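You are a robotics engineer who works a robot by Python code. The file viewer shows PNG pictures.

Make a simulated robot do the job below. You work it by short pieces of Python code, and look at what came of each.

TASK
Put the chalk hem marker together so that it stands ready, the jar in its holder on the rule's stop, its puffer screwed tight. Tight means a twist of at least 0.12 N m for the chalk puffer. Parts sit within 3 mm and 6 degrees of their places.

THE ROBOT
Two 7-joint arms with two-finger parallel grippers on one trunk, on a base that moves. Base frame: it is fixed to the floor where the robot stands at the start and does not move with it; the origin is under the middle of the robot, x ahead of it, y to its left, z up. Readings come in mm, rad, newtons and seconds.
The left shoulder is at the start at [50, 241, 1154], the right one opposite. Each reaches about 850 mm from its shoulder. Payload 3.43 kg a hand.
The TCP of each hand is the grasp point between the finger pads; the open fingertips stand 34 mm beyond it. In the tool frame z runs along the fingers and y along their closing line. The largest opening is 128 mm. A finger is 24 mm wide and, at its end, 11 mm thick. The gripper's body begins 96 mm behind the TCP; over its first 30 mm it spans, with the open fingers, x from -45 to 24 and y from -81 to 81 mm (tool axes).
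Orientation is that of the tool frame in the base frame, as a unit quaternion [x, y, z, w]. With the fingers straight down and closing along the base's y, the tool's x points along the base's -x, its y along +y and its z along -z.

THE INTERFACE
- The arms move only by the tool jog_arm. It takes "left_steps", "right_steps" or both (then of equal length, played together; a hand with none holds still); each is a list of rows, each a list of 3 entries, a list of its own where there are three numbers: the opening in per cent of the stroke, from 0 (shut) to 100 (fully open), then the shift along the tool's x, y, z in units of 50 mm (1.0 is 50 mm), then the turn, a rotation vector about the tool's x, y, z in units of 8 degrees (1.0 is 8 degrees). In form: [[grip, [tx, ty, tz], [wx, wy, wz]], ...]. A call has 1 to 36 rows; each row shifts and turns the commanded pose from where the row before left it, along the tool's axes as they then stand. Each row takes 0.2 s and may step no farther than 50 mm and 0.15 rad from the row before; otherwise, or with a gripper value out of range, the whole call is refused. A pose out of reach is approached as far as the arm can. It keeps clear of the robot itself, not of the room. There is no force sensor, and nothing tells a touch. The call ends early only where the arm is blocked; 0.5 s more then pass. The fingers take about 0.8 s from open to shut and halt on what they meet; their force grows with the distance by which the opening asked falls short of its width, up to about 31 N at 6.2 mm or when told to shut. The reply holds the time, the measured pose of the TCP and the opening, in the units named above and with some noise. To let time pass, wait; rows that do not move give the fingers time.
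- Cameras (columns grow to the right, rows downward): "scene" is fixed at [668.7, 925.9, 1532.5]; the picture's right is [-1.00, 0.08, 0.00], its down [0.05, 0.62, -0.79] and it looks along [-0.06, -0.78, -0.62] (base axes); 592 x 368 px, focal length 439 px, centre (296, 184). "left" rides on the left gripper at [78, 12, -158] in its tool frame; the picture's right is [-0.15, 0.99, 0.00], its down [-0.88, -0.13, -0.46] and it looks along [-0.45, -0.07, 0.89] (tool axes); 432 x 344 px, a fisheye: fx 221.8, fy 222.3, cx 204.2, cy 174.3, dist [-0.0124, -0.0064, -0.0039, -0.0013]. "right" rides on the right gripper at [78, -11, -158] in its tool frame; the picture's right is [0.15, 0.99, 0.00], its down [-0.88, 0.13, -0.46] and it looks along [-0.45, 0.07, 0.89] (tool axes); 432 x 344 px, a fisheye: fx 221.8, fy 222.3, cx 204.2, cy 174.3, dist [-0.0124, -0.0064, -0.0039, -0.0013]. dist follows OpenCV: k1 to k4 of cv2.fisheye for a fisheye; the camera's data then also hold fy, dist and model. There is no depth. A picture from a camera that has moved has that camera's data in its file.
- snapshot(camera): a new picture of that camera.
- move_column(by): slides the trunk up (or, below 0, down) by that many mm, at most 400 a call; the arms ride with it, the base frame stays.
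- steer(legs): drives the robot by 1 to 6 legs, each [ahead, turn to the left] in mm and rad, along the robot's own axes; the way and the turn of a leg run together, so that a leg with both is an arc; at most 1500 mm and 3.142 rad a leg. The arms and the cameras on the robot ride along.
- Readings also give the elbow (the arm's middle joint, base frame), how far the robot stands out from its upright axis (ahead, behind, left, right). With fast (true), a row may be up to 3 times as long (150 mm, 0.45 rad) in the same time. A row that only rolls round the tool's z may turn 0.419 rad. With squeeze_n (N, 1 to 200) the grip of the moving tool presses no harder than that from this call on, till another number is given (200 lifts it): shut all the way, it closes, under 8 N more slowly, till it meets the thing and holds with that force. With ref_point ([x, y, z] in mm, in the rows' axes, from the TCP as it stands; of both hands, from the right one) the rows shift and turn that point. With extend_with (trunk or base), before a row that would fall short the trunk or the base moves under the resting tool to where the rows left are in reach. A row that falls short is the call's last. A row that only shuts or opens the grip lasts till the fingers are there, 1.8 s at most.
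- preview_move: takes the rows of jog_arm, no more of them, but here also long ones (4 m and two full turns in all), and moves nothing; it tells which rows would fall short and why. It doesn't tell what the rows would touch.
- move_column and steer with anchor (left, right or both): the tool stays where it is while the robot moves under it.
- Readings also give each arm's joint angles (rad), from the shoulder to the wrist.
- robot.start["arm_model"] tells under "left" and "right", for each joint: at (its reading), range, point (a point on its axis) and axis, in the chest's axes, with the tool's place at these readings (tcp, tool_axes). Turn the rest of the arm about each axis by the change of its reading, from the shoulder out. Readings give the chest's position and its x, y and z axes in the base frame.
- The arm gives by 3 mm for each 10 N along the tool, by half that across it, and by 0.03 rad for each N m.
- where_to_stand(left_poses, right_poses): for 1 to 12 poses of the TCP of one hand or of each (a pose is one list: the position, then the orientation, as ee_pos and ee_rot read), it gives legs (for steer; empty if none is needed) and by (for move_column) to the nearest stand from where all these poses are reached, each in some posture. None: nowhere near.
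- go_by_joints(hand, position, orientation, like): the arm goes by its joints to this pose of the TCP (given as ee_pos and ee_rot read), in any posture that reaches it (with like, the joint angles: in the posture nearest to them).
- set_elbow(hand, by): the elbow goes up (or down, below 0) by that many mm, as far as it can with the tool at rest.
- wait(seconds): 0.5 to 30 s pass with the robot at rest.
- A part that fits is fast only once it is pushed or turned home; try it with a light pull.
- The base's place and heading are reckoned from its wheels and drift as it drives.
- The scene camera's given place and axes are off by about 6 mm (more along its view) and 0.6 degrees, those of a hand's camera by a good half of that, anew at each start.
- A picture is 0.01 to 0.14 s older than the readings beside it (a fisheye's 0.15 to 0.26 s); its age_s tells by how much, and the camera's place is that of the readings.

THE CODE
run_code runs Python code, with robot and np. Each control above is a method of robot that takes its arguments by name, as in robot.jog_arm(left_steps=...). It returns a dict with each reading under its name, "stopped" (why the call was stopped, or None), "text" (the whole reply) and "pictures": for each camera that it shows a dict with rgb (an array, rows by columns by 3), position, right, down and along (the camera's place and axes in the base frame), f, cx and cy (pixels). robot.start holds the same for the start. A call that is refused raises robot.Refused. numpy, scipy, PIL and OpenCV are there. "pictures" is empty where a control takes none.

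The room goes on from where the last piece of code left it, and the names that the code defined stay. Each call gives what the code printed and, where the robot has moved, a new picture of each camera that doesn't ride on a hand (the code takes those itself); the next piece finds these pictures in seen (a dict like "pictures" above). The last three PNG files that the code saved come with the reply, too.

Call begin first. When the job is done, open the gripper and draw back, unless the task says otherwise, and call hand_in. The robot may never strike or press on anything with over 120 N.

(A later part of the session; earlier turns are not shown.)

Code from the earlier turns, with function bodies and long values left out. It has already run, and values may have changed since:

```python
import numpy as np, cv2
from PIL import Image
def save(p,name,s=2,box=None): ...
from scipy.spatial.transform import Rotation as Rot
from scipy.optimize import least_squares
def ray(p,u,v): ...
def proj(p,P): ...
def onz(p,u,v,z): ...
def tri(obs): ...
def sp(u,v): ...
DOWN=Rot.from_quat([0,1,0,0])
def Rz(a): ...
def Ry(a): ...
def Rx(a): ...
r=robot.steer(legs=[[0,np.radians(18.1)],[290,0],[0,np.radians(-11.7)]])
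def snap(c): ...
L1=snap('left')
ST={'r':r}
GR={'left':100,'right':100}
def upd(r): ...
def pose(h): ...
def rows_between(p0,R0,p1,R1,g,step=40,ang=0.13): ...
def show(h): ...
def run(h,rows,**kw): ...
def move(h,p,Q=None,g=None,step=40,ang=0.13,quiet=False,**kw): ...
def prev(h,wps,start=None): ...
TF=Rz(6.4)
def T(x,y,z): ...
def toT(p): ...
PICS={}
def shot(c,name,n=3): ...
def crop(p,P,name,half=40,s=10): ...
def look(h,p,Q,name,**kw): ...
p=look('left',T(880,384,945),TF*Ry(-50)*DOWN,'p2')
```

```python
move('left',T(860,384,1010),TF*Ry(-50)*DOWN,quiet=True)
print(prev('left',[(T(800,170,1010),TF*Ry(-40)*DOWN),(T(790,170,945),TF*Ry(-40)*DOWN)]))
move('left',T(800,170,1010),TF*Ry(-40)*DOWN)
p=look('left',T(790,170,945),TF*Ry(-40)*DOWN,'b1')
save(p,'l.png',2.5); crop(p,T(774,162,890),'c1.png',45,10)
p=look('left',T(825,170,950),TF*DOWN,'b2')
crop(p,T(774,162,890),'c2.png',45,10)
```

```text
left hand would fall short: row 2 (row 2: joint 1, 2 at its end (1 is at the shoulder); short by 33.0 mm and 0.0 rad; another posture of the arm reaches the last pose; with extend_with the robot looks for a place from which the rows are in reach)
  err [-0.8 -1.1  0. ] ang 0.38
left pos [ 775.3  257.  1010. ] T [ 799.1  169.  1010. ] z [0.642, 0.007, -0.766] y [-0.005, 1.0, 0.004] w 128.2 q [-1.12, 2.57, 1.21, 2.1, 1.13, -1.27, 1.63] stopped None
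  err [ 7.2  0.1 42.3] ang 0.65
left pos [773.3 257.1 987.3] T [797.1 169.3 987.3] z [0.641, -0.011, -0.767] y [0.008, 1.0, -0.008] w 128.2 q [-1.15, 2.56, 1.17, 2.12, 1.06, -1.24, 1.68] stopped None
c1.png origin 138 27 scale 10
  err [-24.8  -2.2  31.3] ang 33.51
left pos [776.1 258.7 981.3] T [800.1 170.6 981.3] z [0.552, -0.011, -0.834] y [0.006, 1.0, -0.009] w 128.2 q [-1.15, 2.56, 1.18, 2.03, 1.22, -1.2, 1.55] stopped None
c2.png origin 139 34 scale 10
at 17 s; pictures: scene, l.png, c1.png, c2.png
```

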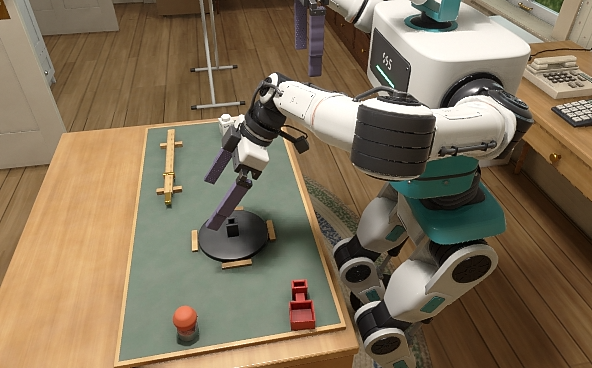

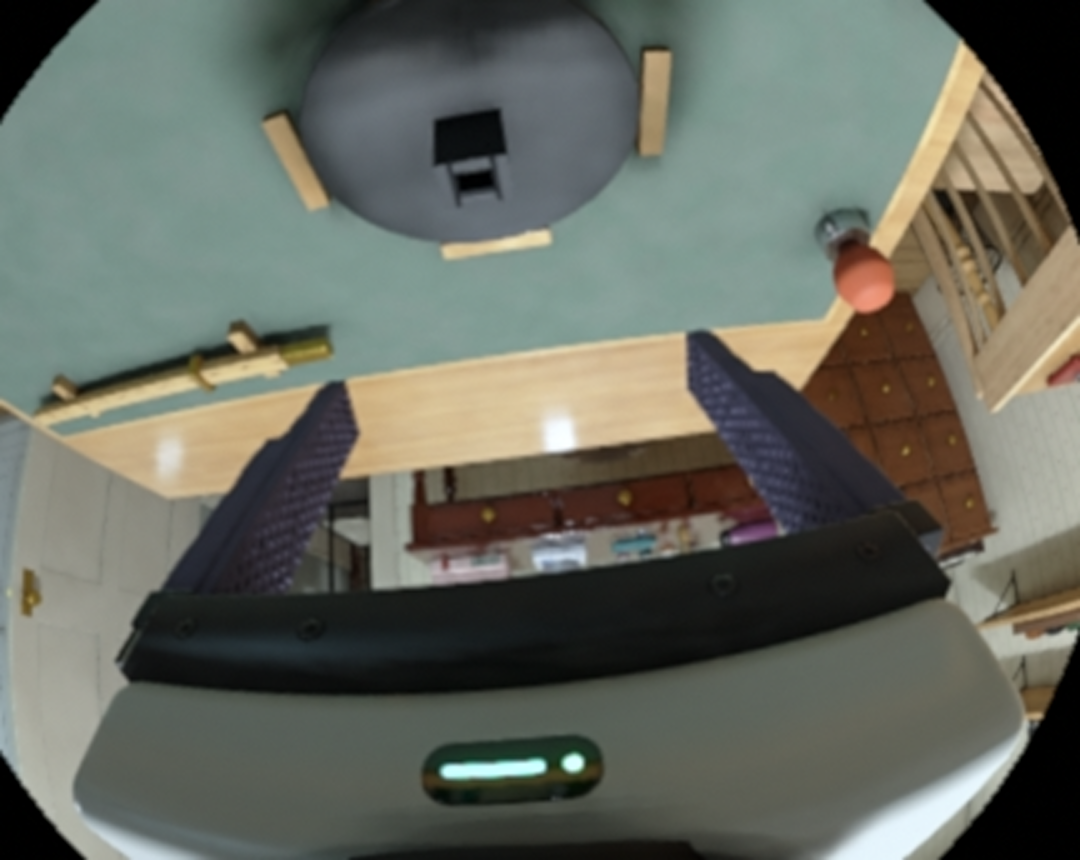

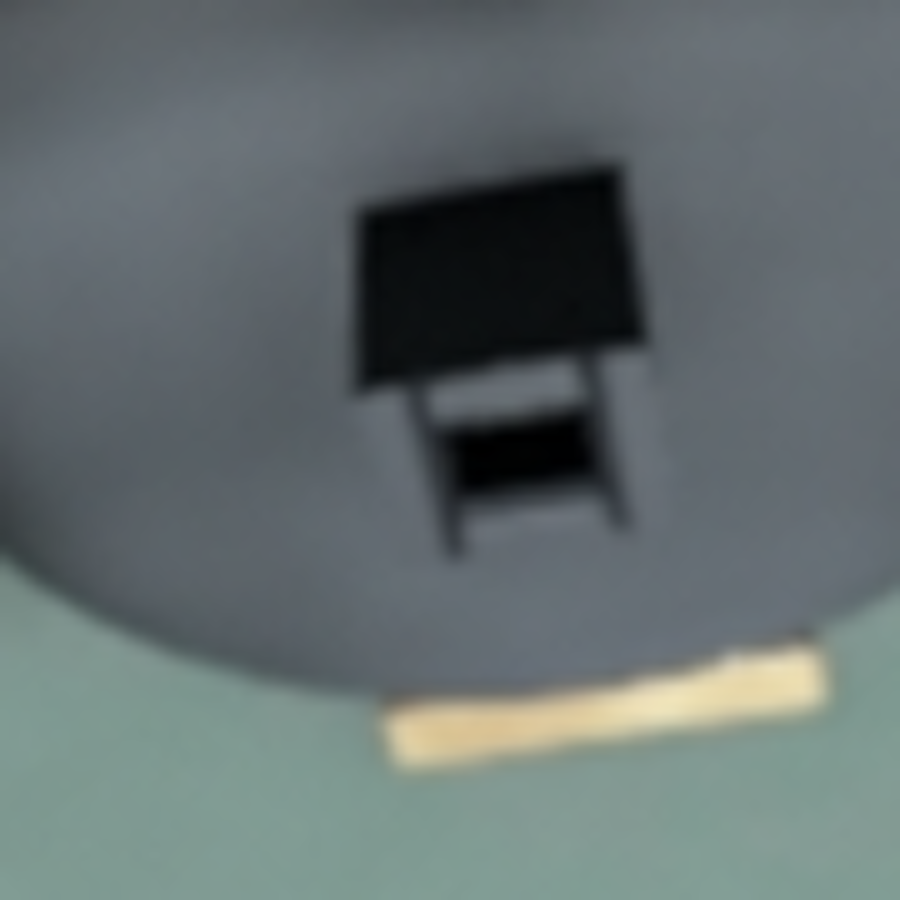

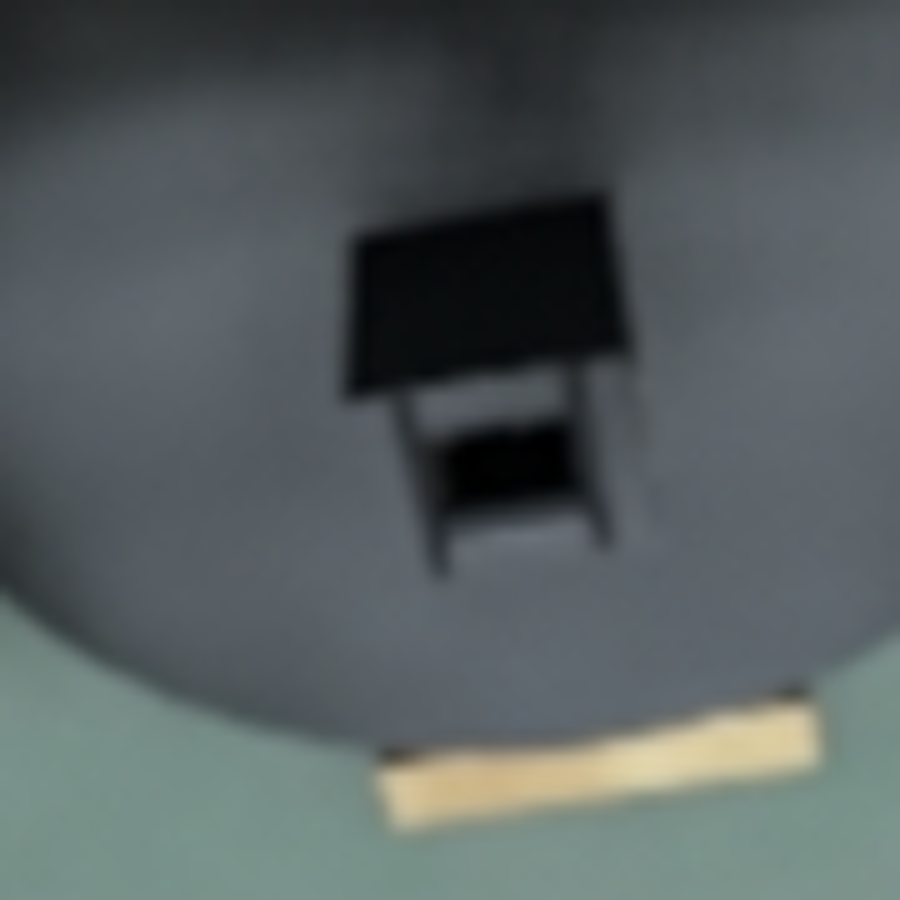

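```python
AM=robot.start['arm_model']
def fk_chest(h,q,allp=False):
    m=AM[h]; Rm=np.eye(3); t=np.zeros(3); pts=[]
    for i in range(7):
        a=np.array(m['axis'][i]);a=a/np.linalg.norm(a);p=np.array(m['point'][i])
        pts.append(Rm@p+t)
        Ri=Rot.from_rotvec(a*(q[i]-m['at'][i])).as_matrix()
        t=Rm@(p-Ri@p)+t; Rm=Rm@Ri
    P=Rm@np.array(m['tcp'])+t; Q=Rot.from_matrix(Rm@np.array(m['tool_axes']).T)
    return (P,Q,pts) if allp else (P,Q)
def chest():
    r=ST['r']; return np.array(r['chest position']),Rot.from_matrix(np.array(r['chest axes']).T)
def fk(h,q,ch=None):
    c,C=ch or chest(); P,Q,pts=fk_chest(h,q,True); return c+C.apply(P),C*Q,[c+C.apply(x) for x in pts]
for h in('left','right'):
    P,Q,pts=fk(h,ST['r'][h+'_joint angles']); print(P,pose(h)[0],np.degrees((Q*pose(h)[1].inv()).magnitude()),pts[3],ST['r'][h+'_elbow'])
def ik(h,P,Q,q0,ch=None,wm=0.0):
    c,C=ch or chest(); Pc=C.inv().apply(np.array(P)-c); Qc=C.inv()*Q
    rg=np.array(AM[h]['range']); q0=np.clip(q0,rg[:,0]+1e-3,rg[:,1]-1e-3)
    def f(q):
        p,Qq=fk_chest(h,q)
        mg=np.minimum(q-rg[:,0],rg[:,1]-q)
        return np.r_[p-Pc,(Qq*Qc.inv()).as_rotvec()*300,0.3*(q-q0),wm*np.maximum(0,0.5-mg)]
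    s=least_squares(f,q0,bounds=(rg[:,0],rg[:,1]),max_nfev=60)
    return s.x,np.linalg.norm(s.fun[:6]),np.min(np.minimum(s.x-rg[:,0],rg[:,1]-s.x))
move('left',T(800,200,1030),TF*Ry(-30)*DOWN)
r=upd(robot.set_elbow(hand='left',by=-150)); print(r['text'])
```

```text
[776.9 259.5 980.5] [776.  258.8 981. ] 0.04769586759592763 [ 534.4  514.8 1256.4] [533.3, 517.1, 1258.1]
[ 584.3   67.5 1191.7] [ 583.8   67.6 1192.4] 0.15840504049310467 [ 629.  -198.  1292.9] [630.0, -198.8, 1293.4]
  err [ 0.8  1.9 -1.2] ang 0.22
left pos [ 773.5  289.8 1028.8] T [ 801.   201.8 1028.8] z [0.497, -0.0, -0.868] y [-0.002, 1.0, -0.001] w 128.2 q [-1.02, 2.49, 1.19, 1.98, 1.44, -1.23, 1.35] stopped None
clock: 18.6
left_ee_pos: [773.5, 289.8, 1028.6]
left_ee_rot: [-0.056, 0.965, 0.014, 0.256]
left_gripper_width: 128.2
left_joint angles: [-1.147, 2.457, 1.339, 1.981, 1.382, -1.335, 1.333]
left_elbow: [513.1, 538.8, 1254.4]
left hand out of reach, approached as far as the arm can: row 1
right_ee_pos: [583.8, 67.5, 1192.4]
right_ee_rot: [-0.054, 0.999, 0.002, 0.001]
right_gripper_width: 128.0
right_joint angles: [2.026, 0.328, -1.127, 1.784, -0.972, 1.995, -1.452]
right_elbow: [630.0, -198.8, 1293.4]
trunk travel left (down, up): [-325.0, 76.0]
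robot x, y, heading: [281.1, 89.0, 0.106]
stands out: [540.0, 280.0, 486.0, 388.0]
chest position: [279.1, 90.1, 1153.2]
chest axes: [[0.9939, 0.1101, 0.0001], [-0.1101, 0.9939, 0.0001], [0.0, -0.0001, 1.0]]
at 19 s; pictures: scene
```

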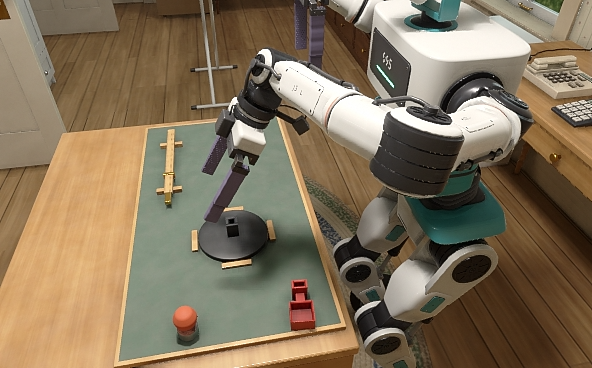

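```python
move('left',T(740,400,1120),TF*DOWN)
print(prev('right',[(T(760,-260,1100),TF*DOWN),(T(790,-265,990),TF*DOWN)]))
move('right',T(760,-260,1100),TF*DOWN)
p=look('right',T(790,-265,990),TF*DOWN,'j1')
save(p,'r.png',2.5); crop(p,T(756,-271,890),'c1.png',45,10)
print(prev('right',[(T(780,-271,990),TF*Ry(-45)*DOWN),(T(770,-271,950),TF*Ry(-45)*DOWN)]))
```

```text
err [-2.4 -0.4  1.7] ang 0.37
left pos [ 688.4  479.6 1121.7] T [ 737.6  399.9 1121.7] z [0.002, -0.006, -1.0] y [0.002, 1.0, -0.006] w 128.2 q [-0.74, 2.2, 1.05, 1.56, 2.04, -1.76, 0.54] stopped None
every row is in reach
  err [1.9 1.1 1.6] ang 0.37
right pos [ 786.1 -172.6 1101.6] T [ 762.  -259.2 1101.6] z [0.006, -0.002, -1.0] y [0.002, 1.0, -0.002] w 128.0 q [2.02, 0.91, -1.63, 1.53, -1.3, 1.87, -2.49] stopped None
  err [-2.3 -0.3 -1.4] ang 0.48
right pos [ 812.3 -175.6  988.6] T [ 787.7 -265.1  988.6] z [-0.008, 0.002, -1.0] y [0.002, 1.0, 0.002] w 128.0 q [1.82, 0.93, -1.71, 1.55, -1.42, 1.64, -2.53] stopped None
c1.png origin 156 65 scale 10
every row is in reach
at 25 s; pictures: scene, r.png, c1.png
```

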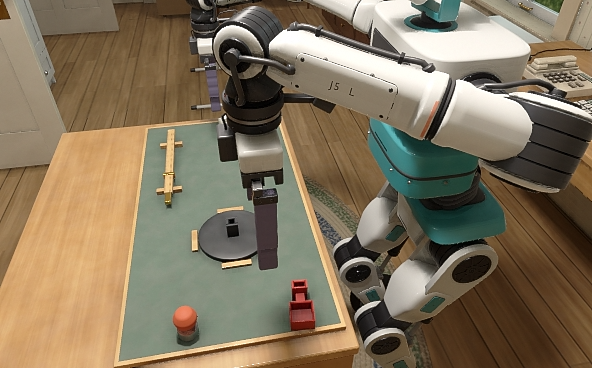

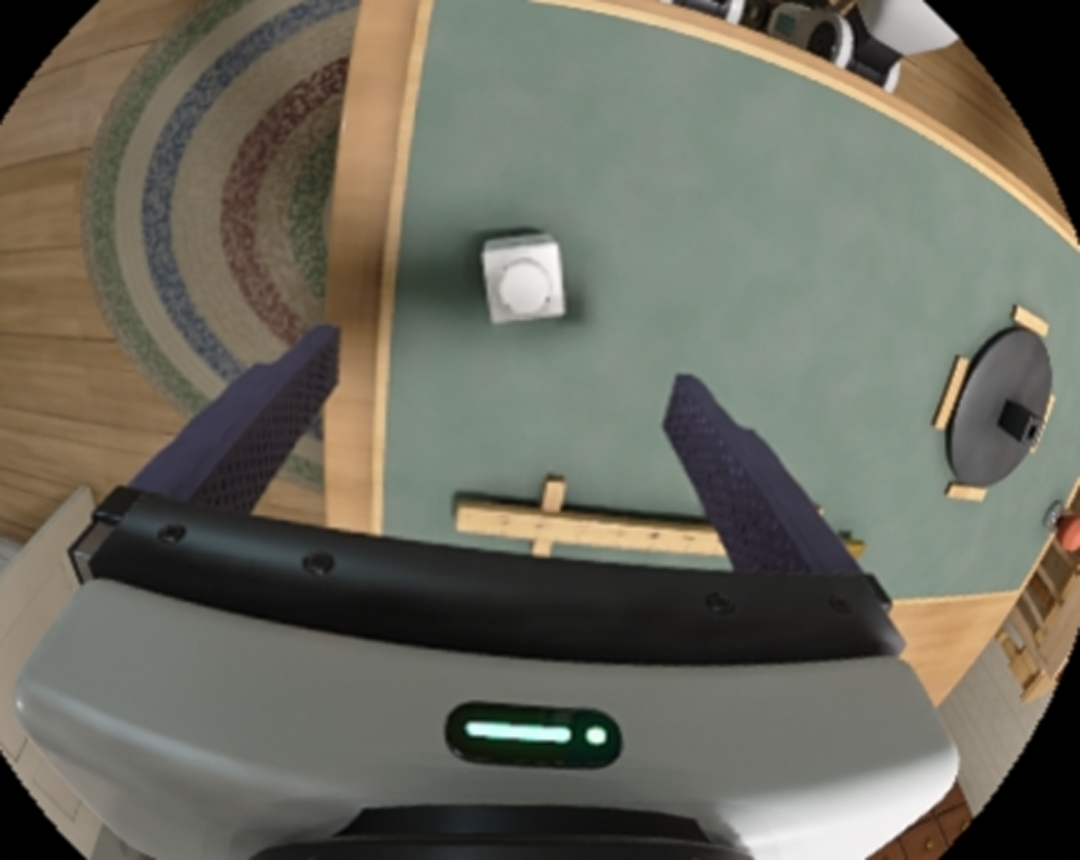

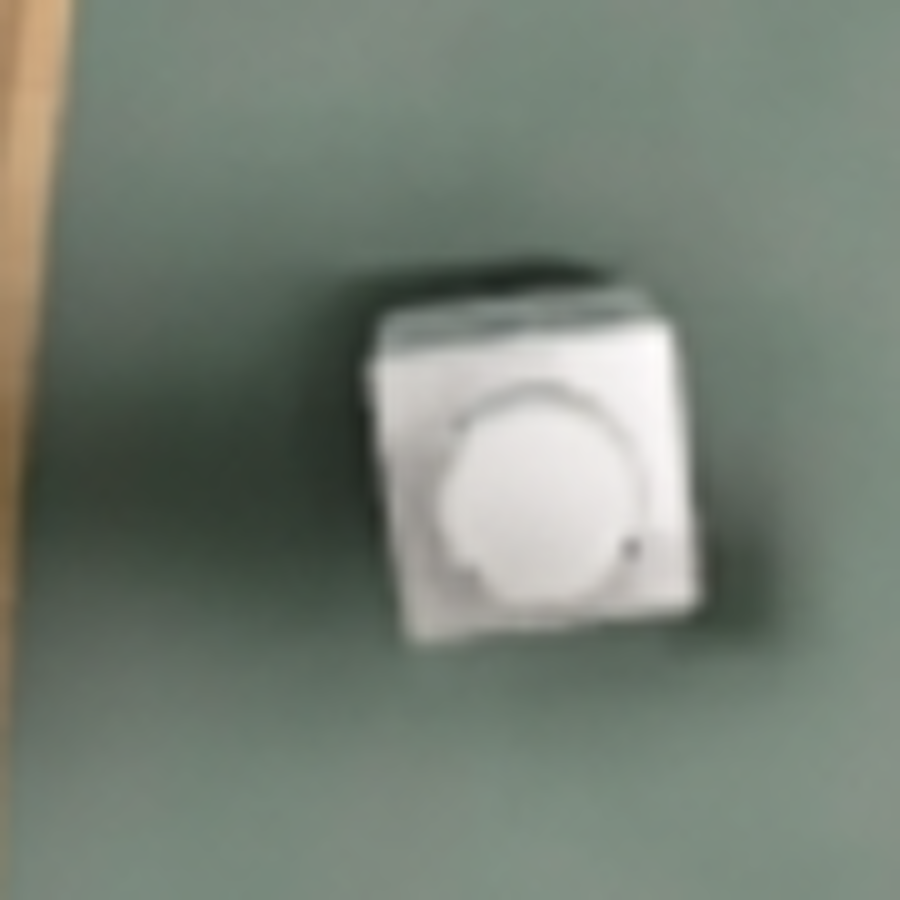

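```python
move('right',T(780,-271,990),TF*Ry(-50)*DOWN,quiet=True)
p=look('right',T(785,-271,950),TF*Ry(-50)*DOWN,'j2')
save(p,'r.png',2.5); crop(p,T(756,-271,890),'c1.png',55,8)
move('right',T(800,-271,1000),TF*Ry(-45)*DOWN,quiet=True)
print(prev('right',[(T(920,-130,990),TF*Ry(-25)*DOWN)]))
p=look('right',T(920,-130,990),TF*Ry(-25)*DOWN,'r1')
save(p,'c2.png',3.2,(0,40,432,240))
```

```text
err [ 1.8  0.2 -0.2] ang 0.14
right pos [ 812.1 -181.6  949.8] T [ 786.8 -271.   949.8] z [0.765, -0.001, -0.644] y [0.002, 1.0, -0.0] w 128.0 q [1.6, 1.42, -1.81, 2.3, -2.52, 0.95, -1.92] stopped None
c1.png origin 161 32 scale 8
every row is in reach
  err [ 0.4  0.9 -1.2] ang 0.28
right pos [929.2 -25.7 988.8] T [ 920.5 -129.1  988.8] z [0.42, -0.004, -0.907] y [-0.0, 1.0, -0.004] w 128.0 q [1.74, 0.57, -1.69, 1.41, -1.76, 1.28, -2.26] stopped None
at 32 s; pictures: scene, r.png, c1.png, c2.png
```

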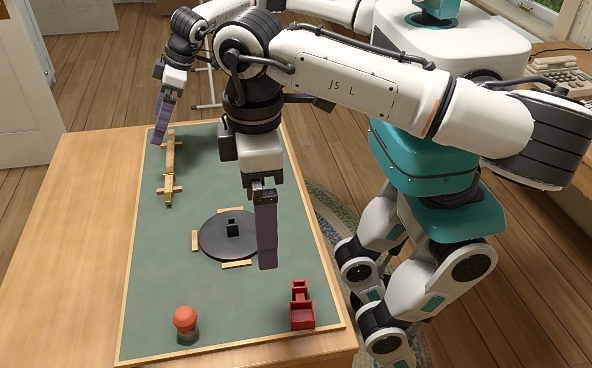

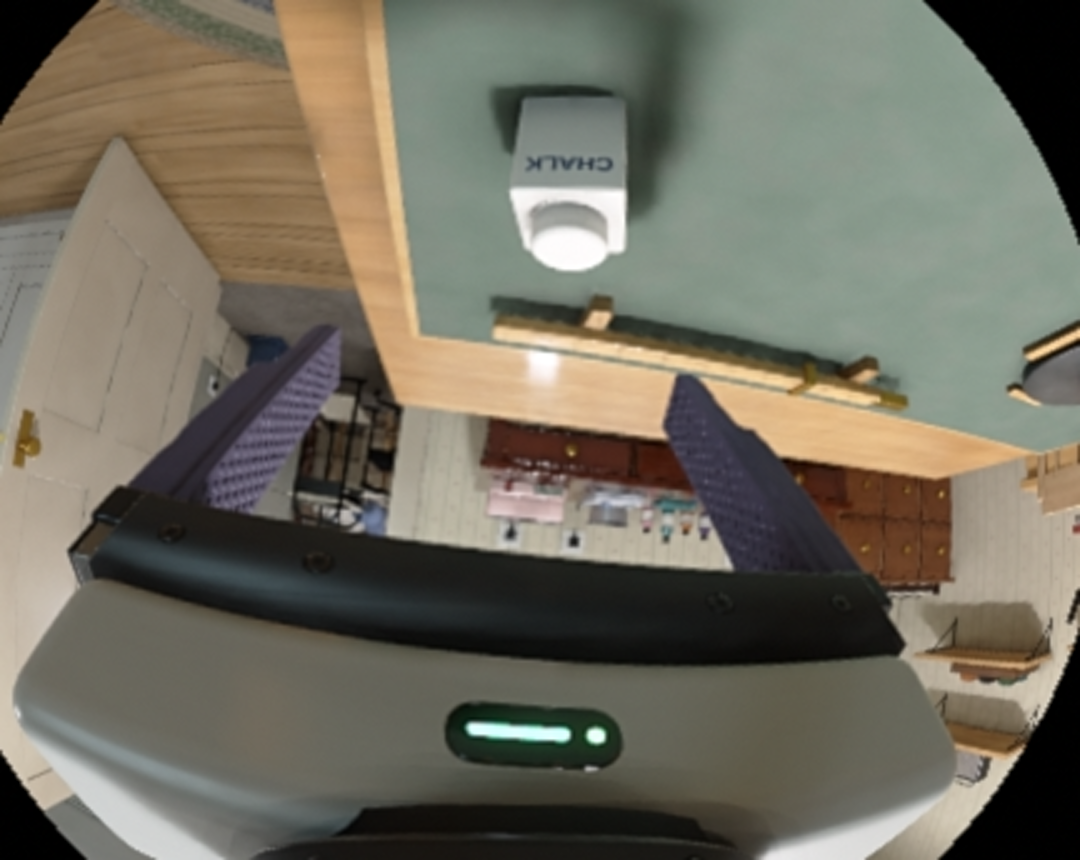

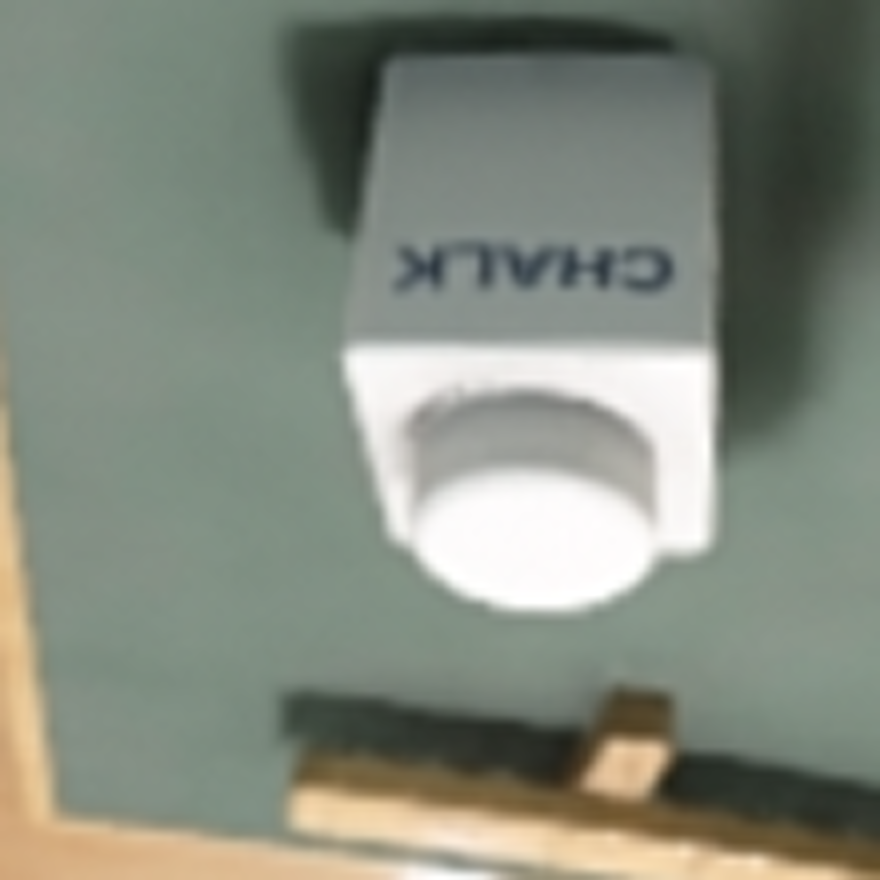

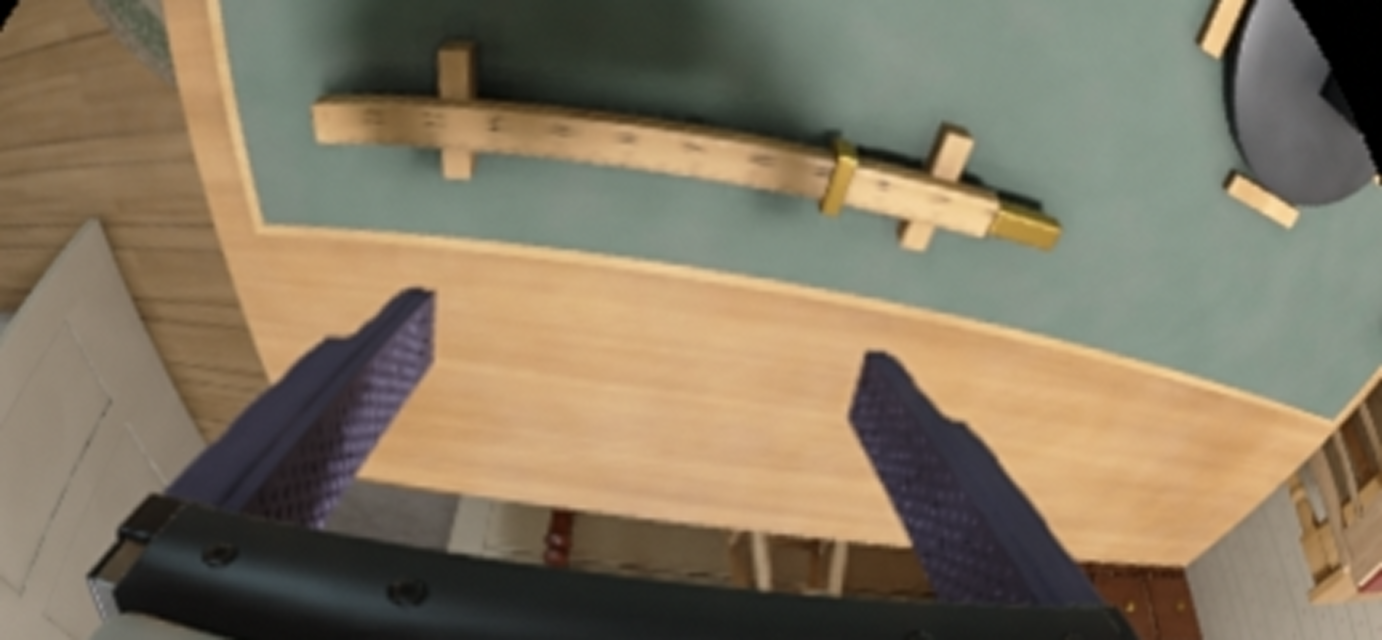

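```python
print(prev('right',[(T(930,0,950),TF*Rz(15)*Ry(-25)*DOWN),(T(930,0,925),TF*Rz(15)*Ry(-55)*DOWN)]))
p=look('right',T(935,0,940),TF*Rz(15)*Ry(-22)*DOWN,'r2')
crop(p,T(915,0,875),'c1.png',60,8)
p=look('right',T(950,10,930),TF*Rz(15)*Ry(-55)*DOWN,'r3')
crop(p,T(915,0,875),'c2.png',60,8)
move('right',T(930,10,1000),TF*Rz(15)*Ry(-40)*DOWN,quiet=True)
print(prev('right',[(T(800,200,990),TF*Rz(60)*DOWN),(T(795,200,950),TF*Rz(60)*DOWN)]))
```

```text
every row is in reach
  err [ 1.9 -2.8  0.3] ang 0.42
right pos [931.1 101.4 940.3] T [936.6  -3.  940.3] z [0.36, 0.091, -0.929] y [-0.254, 0.967, -0.003] w 128.0 q [1.63, 0.24, -1.67, 1.12, -1.71, 1.21, -2.48] stopped None
c1.png origin 160 49 scale 8
  err [-0.3  1.   0.7] ang 0.26
right pos [942.7 116.8 930.7] T [949.8  11.  930.7] z [0.791, 0.213, -0.574] y [-0.257, 0.966, 0.004] w 128.0 q [1.5, 0.44, -1.77, 1.58, -2.6, 0.88, -1.78] stopped None
c2.png origin 156 27 scale 8
right hand would fall short: row 1, 2 (row 1: joint 7 at its end (1 is at the shoulder); short by 37.0 mm and 0.157 rad; no clear posture reaches the last pose from here; it does with the base 100.0 mm ahead and 0.0 to the left; it does with the tool turned by [0.244, -0.105, 0.0] rad about the base axes; with extend_with the robot looks for a place from which the rows are in reach)
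at 37 s; pictures: scene, c1.png, c2.png
```

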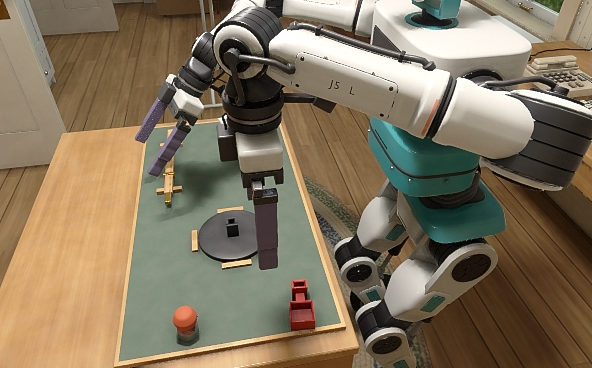

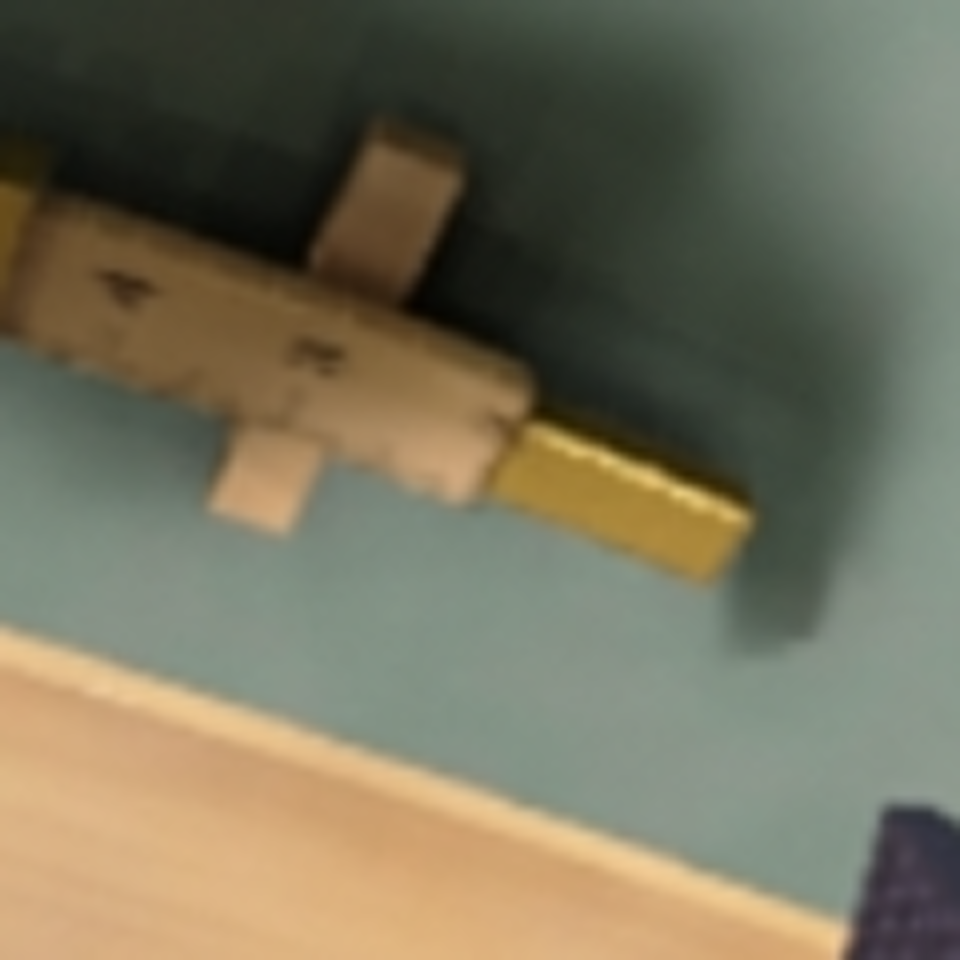

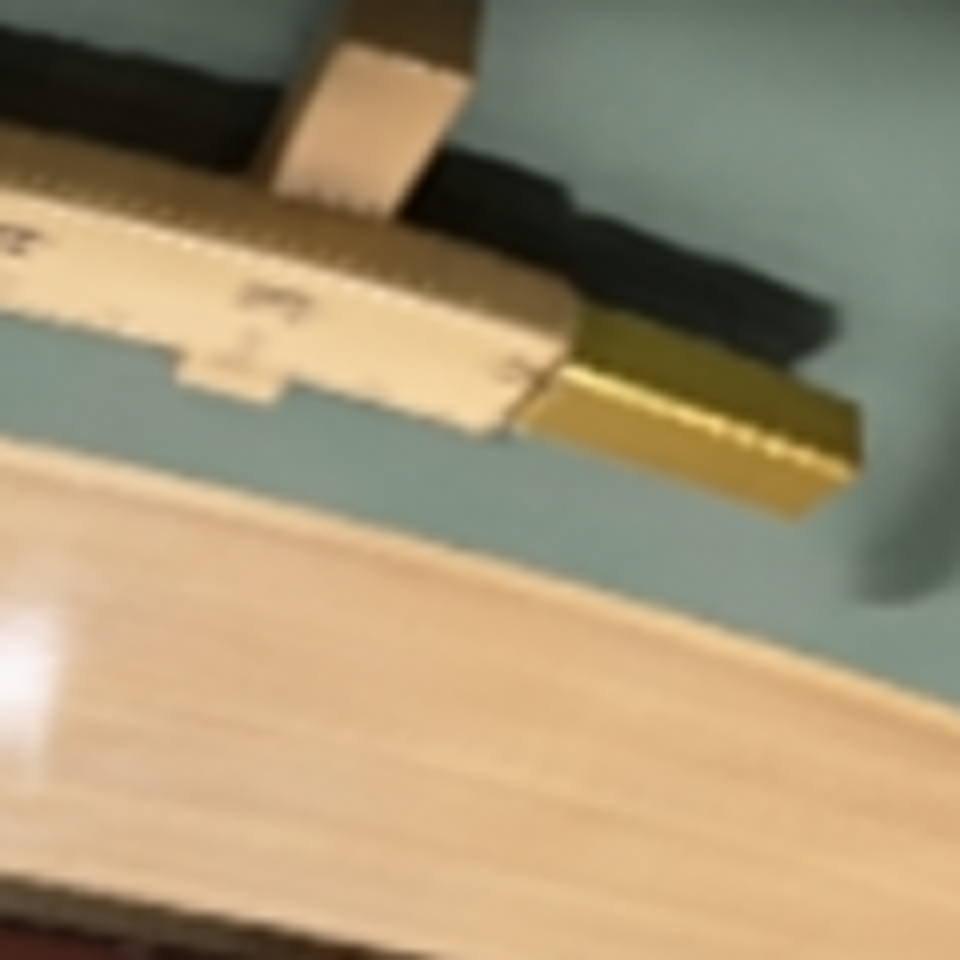

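```python
Qa=TF*Rz(35)*Ry(-15)*DOWN
print(prev('right',[(T(820,190,990),Qa),(T(820,190,950),Qa)]))
Qb=TF*Rz(45)*Ry(-45)*DOWN
print(prev('right',[(T(800,190,990),Qb),(T(800,190,955),Qb)]))
print(ST['r']['left_ee_pos'],ST['r']['left_elbow'])
move('left',T(720,480,1120),TF*DOWN)
move('right',T(820,190,1000),Qa)
p=look('right',T(820,190,950),Qa,'b3')
save(p,'r.png',2.5);crop(p,T(774,162,900),'c1.png',40,12)
move('right',T(800,190,990),Qb,quiet=True)
p=look('right',T(800,190,955),Qb,'b4')
crop(p,T(774,162,900),'c2.png',40,12)
```

```text
every row is in reach
every row is in reach
[689.3, 481.1, 1123.0] [417.1, 589.8, 1297.0]
  err [ 1.8 -1.2 -0.5] ang 0.19
left pos [ 663.8  556.1 1119.5] T [ 721.7  478.6 1119.5] z [0.002, -0.002, -1.0] y [0.002, 1.0, -0.002] w 128.2 q [-0.67, 2.04, 0.99, 1.54, 1.94, -1.82, 0.37] stopped None
  err [-3.7  1.5 -1.4] ang 0.56
right pos [790.  281.7 998.6] T [816.5 191.9 998.6] z [0.212, 0.151, -0.965] y [-0.581, 0.814, -0.0] w 128.0 q [1.74, -0.16, -1.59, 1.02, -1.54, 1.4, -2.57] stopped None
  err [1.7 1.1 2.8] ang 0.31
right pos [795.4 281.3 952.8] T [821.8 190.9 952.8] z [0.215, 0.153, -0.965] y [-0.573, 0.819, 0.002] w 128.0 q [1.66, -0.16, -1.65, 1.02, -1.59, 1.32, -2.55] stopped None
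c1.png origin 180 43 scale 12
  err [ 0.8 -1.7 -0.1] ang 0.37
right pos [774.6 276.3 954.9] T [800.6 188.2 954.9] z [0.495, 0.502, -0.709] y [-0.711, 0.703, 0.001] w 128.0 q [1.61, 0.2, -1.73, 1.71, -2.2, 0.88, -2.14] stopped None
c2.png origin 179 48 scale 12
at 43 s; pictures: scene, r.png, c1.png, c2.png
```

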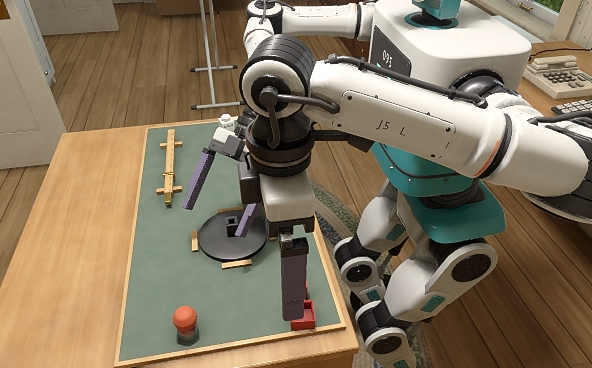

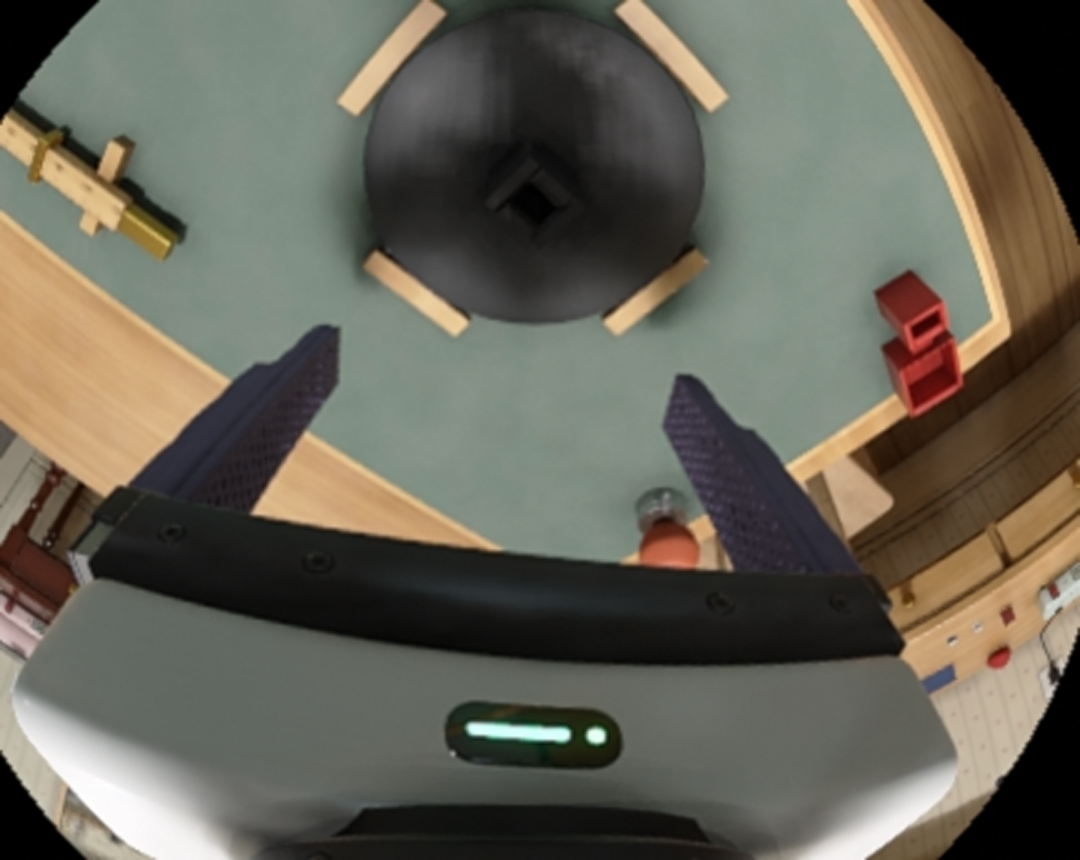

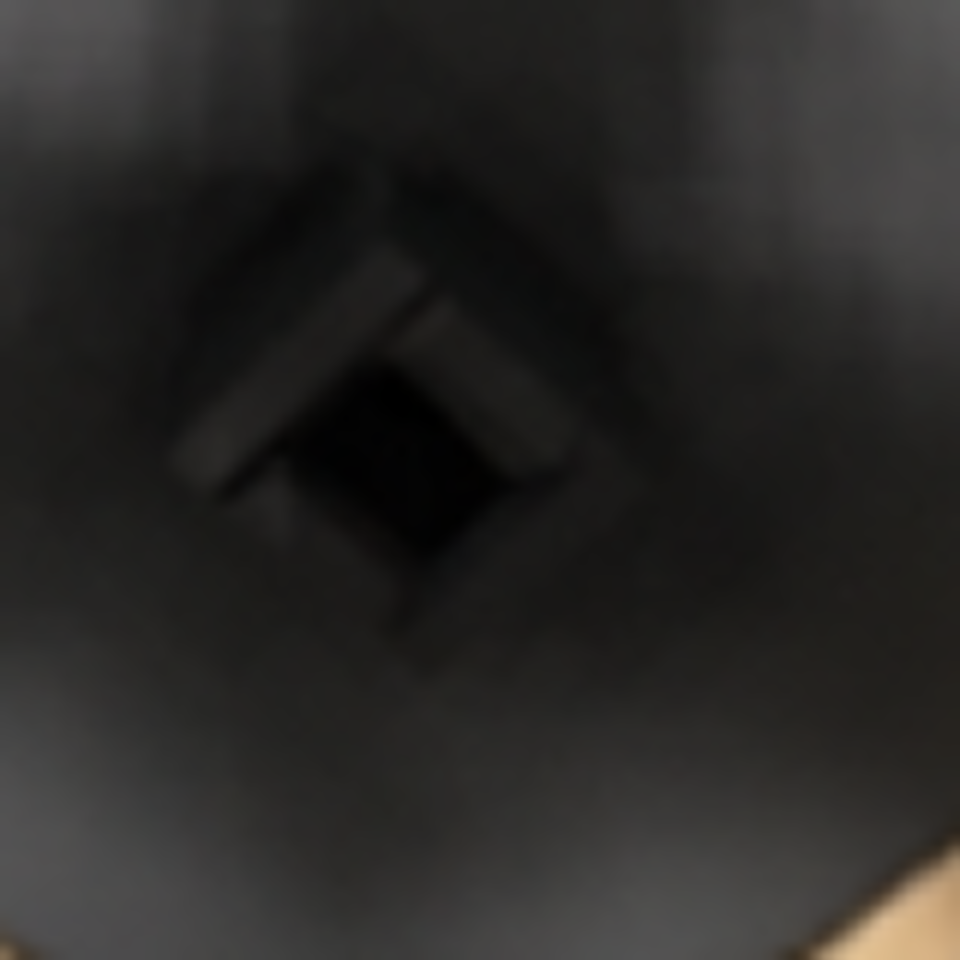

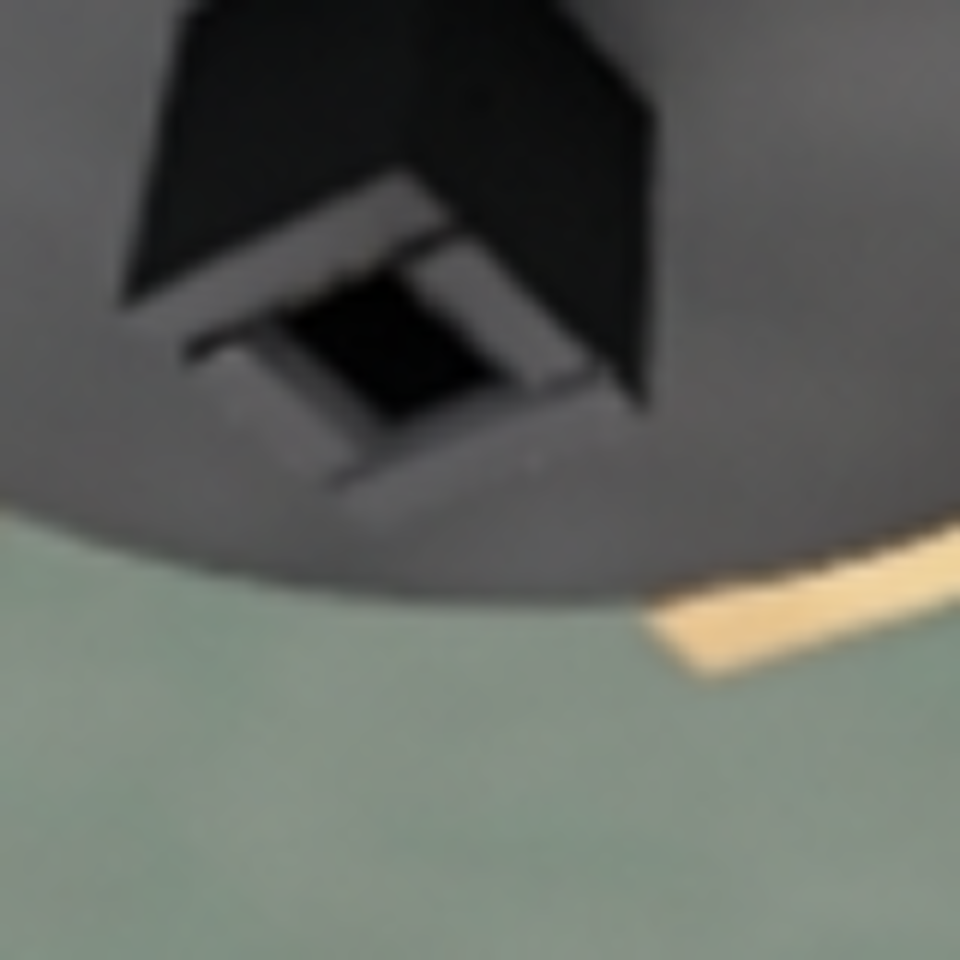

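```python
move('right',T(790,160,990),Qa,quiet=True)
ims=[]
for k,roll in enumerate([0,80,160,240]):
    Q=Qa*Rz(roll)
    # put the socket ~45 mm to the camera side of the tool axis
    P=T(776,164,895)-Q.apply([35,0,75])
    t=prev('right',[(P,Q)]); print(roll,toT(P),t)
    if 'every row' not in t: break
    p=look('right',P,Q,'cal%d'%k)
    ims.append(cv2.resize(p['rgb'][:240],None,fx=1.8,fy=1.8,interpolation=cv2.INTER_CUBIC))
Image.fromarray(np.vstack([np.hstack(ims[:2]),np.hstack((ims+ims)[2:4])])).save('c1.png')
```

```text
0 [787.8 172.3 976.5] every row is in reach
  err [-1.7  1.3 -1.9] ang 0.35
right pos [762.  260.3 974.6] T [786.3 173.7 974.6] z [0.209, 0.143, -0.967] y [-0.572, 0.82, -0.002] w 128.0 q [1.75, -0.06, -1.66, 1.27, -1.54, 1.34, -2.42] stopped None
80 [784.7 128.  969. ] every row is in reach
  err [-1.1 -0.3  0.4] ang 0.11
right pos [764.4 214.4 969.4] T [783.5 127.9 969.4] z [0.211, 0.149, -0.966] y [0.68, 0.687, 0.255] w 128.0 q [1.75, 0.1, -1.68, 1.44, -1.56, 1.31, -1.0] stopped None
160 [740.9 124.8 958.9] every row is in reach
  err [2.5 0.8 0.5] ang 0.15
right pos [724.9 207.5 959.4] T [743.5 125.4 959.4] z [0.213, 0.146, -0.966] y [0.809, -0.581, 0.09] w 128.0 q [1.78, 0.13, -1.7, 1.62, -1.57, 1.29, 0.55] stopped None
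240 [728.9 168.  962.9] every row is in reach
  err [-3.  -0.4  1.5] ang 0.24
right pos [702.6 247.8 964.4] T [725.8 167.9 964.4] z [0.212, 0.153, -0.965] y [-0.398, -0.889, -0.228] w 128.0 q [1.78, 0.0, -1.69, 1.54, -1.57, 1.3, 2.0] stopped None
at 55 s; pictures: scene, c1.png
```

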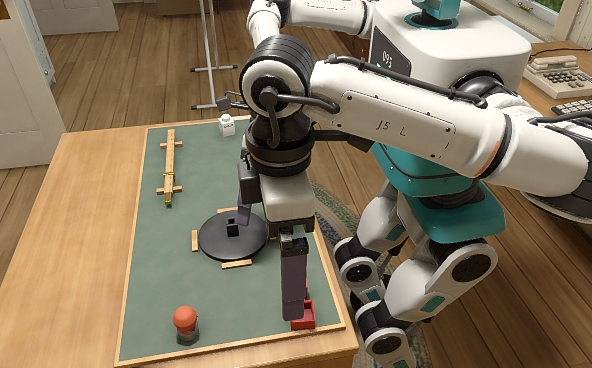

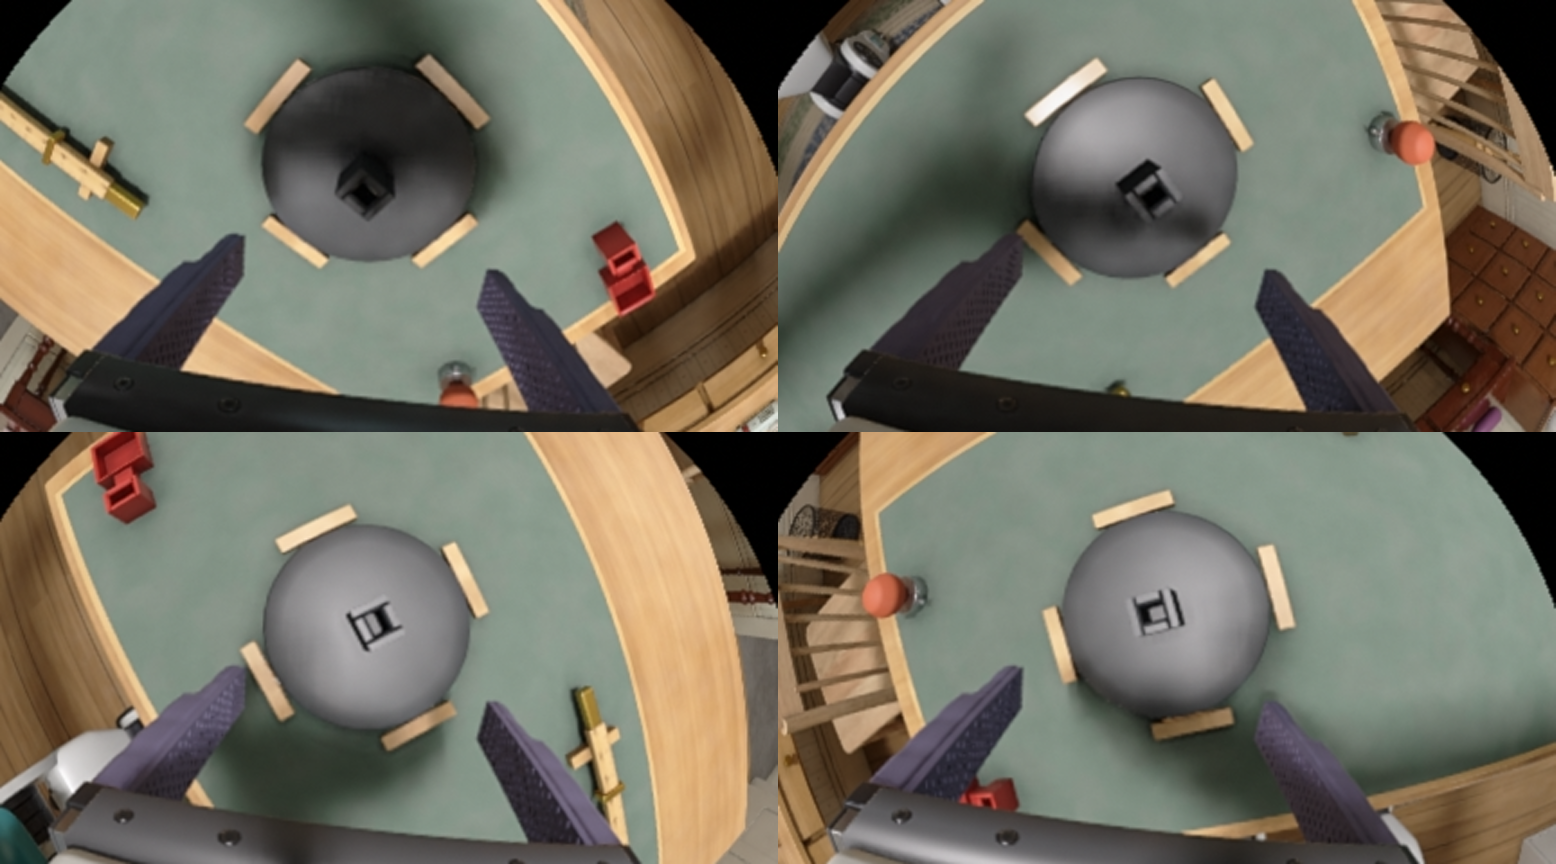

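```python
import pickle
def cp(name,x0,y0,s): 
    return lambda X,Y:(PICS[name],x0+(X+.5)/s-.5,y0+(Y+.5)/s-.5)
def tt(label,*obs):
    X,e=tri(obs); print(label,toT(X),e); return toT(X)
j1=cp('j1',156,65,10);j2=cp('j2',161,32,8)
tt('jarA',j1(370,360),j2(342,348));tt('jarB',j1(672,322),j2(718,348));tt('jarC',j1(702,605),j2(714,552));tt('jarD',j1(410,642),j2(392,542))
tt('jarA0',j1(385,315),j2(388,58));tt('jarB0',j1(640,288),j2(712,58));tt('neck',j1(542,502),j2(535,538))
r2=cp('r2',160,49,8);r3=cp('r3',156,27,8);r1=cp('r1',0,40,3.2)
tt('ten end near',r2(755,517),r3(860,470));tt('ten end far',r2(712,585),r3(797,520));tt('ten root near',r2(532,422),r3(565,370));tt('ten root far',r2(488,490),r3(515,425))
tt('bat',r2(372,140),r3(340,42));tt('bat',r2(464,172),r3(473,78));tt('bat',r2(207,510),r3(175,378));tt('bat',r2(290,537),r3(270,403))
j1f=cp('j1',0,0,2.5);j2f=cp('j2',0,0,2.5)
tt('rule top near',r1(313,104),j1f(456,504),j2f(494,326));tt('rule top far',r1(316,142),j1f(456,529),j2f(494,337))
b3=cp('b3',180,43,12);b4=cp('b4',179,48,12)
tt('sock',b3(388,243),b4(403,170));tt('sock',b3(168,460),b4(120,312));tt('sock',b3(645,480),b4(648,412));tt('sock',b3(420,675),b4(380,535))
c0=cp('cal0',0,0,1.8);c2=lambda X,Y:cp('cal2',0,0,1.8)(X,Y-432);c1=lambda X,Y:cp('cal1',0,0,1.8)(X-778,Y);c3=lambda X,Y:cp('cal3',0,0,1.8)(X-778,Y-432)
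b3f=cp('b3',0,0,2.5)
for a in [(300,58),(311,68),(257,134),(245,125)]: print(toT(onz(*c0(*a),863)))
for a in [(430,54),(416,66),(477,129),(490,119)]: print(toT(onz(*c0(*a),863)))
h1=cp('h1',0,0,2.5);L1f=lambda X,Y:(L1,X/2.5,Y/2.5)
tt('holder',h1(464,258),L1f(507,173),b3f(905,330));tt('holder',h1(623,236),L1f(607,163));tt('holder',h1(622,321),L1f(607,214));tt('holder',h1(540,239),L1f(555,165))
```

```text
jarA [ 746.3 -282.5  887.9] [[0.2, 0.0], [-0.3, -0.0]]
jarB [ 736.8 -249.2  887.8] [[-0.2, 0.0], [0.4, 0.1]]
jarC [ 770.  -240.1  887.7] [[-0.4, 0.0], [0.6, 0.1]]
jarD [ 779.8 -273.7  887.2] [[-0.1, -0.0], [0.2, 0.0]]
jarA0 [ 745.7 -282.5  846.9] [[0.2, 0.0], [-0.2, -0.0]]
jarB0 [ 737.1 -249.8  846.9] [[-0.1, 0.0], [0.2, 0.0]]
neck [ 758.5 -261.2  897.7] [[-0.2, 0.0], [0.3, 0.0]]
ten end near [911.9  38.  861.3] [[-0.1, 0.0], [0.1, 0.1]]
ten end far [923.9  38.2 861.6] [[-0.2, -0.0], [0.2, 0.1]]
ten root near [911.4   5.4 862.5] [[-0.1, 0.0], [0.1, 0.1]]
ten root far [923.    5.1 862.3] [[0.2, 0.0], [-0.3, -0.0]]
bat [887.6 -26.1 854.1] [[0.4, 0.1], [-0.6, -0.1]]
bat [887.1 -14.7 853.9] [[0.1, 0.0], [-0.2, -0.0]]
bat [948.2 -25.4 851.2] [[0.5, 0.1], [-0.6, -0.1]]
bat [947.5 -14.  851.7] [[-0.1, -0.0], [0.1, 0.1]]
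rule top near [ 908.4 -279.4  858.5] [[-1.2, -1.2], [0.7, 2.0], [0.2, -1.2]]
rule top far [ 926.3 -278.6  859.2] [[-0.0, -1.3], [0.1, 1.3], [-0.1, -0.4]]
sock [768.6 146.  888.2] [[-0.9, 0.1], [1.0, 0.1]]
sock [792.5 146.2 887.9] [[-0.7, 0.0], [0.7, 0.0]]
sock [768.6 173.1 887.7] [[-0.8, 0.1], [0.8, 0.1]]
sock [791.4 172.4 889.7] [[-0.1, -0.0], [0.1, 0.0]]
[745.6  74.9 863. ]
[746.2  84.3 863. ]
[802.2  85.1 863. ]
[802.2  75.  863. ]
[691.6 128.8 863. ]
[703.  128.6 863. ]
[703.2 183.8 863. ]
[692.4 184.2 863. ]
holder [661.8 341.7 857.8] [[2.4, 4.8], [2.2, 5.3], [8.5, -10.2]]
holder [650.9 419.5 881.9] [[0.4, -0.1], [-0.3, 0.0]]
holder [693.4 414.6 882.3] [[0.1, -0.0], [-0.1, -0.0]]
holder [648.4 379.  875.7] [[-0.5, -0.1], [0.3, 0.0]]
at 55 s; pictures: none, as the robot has not moved
```

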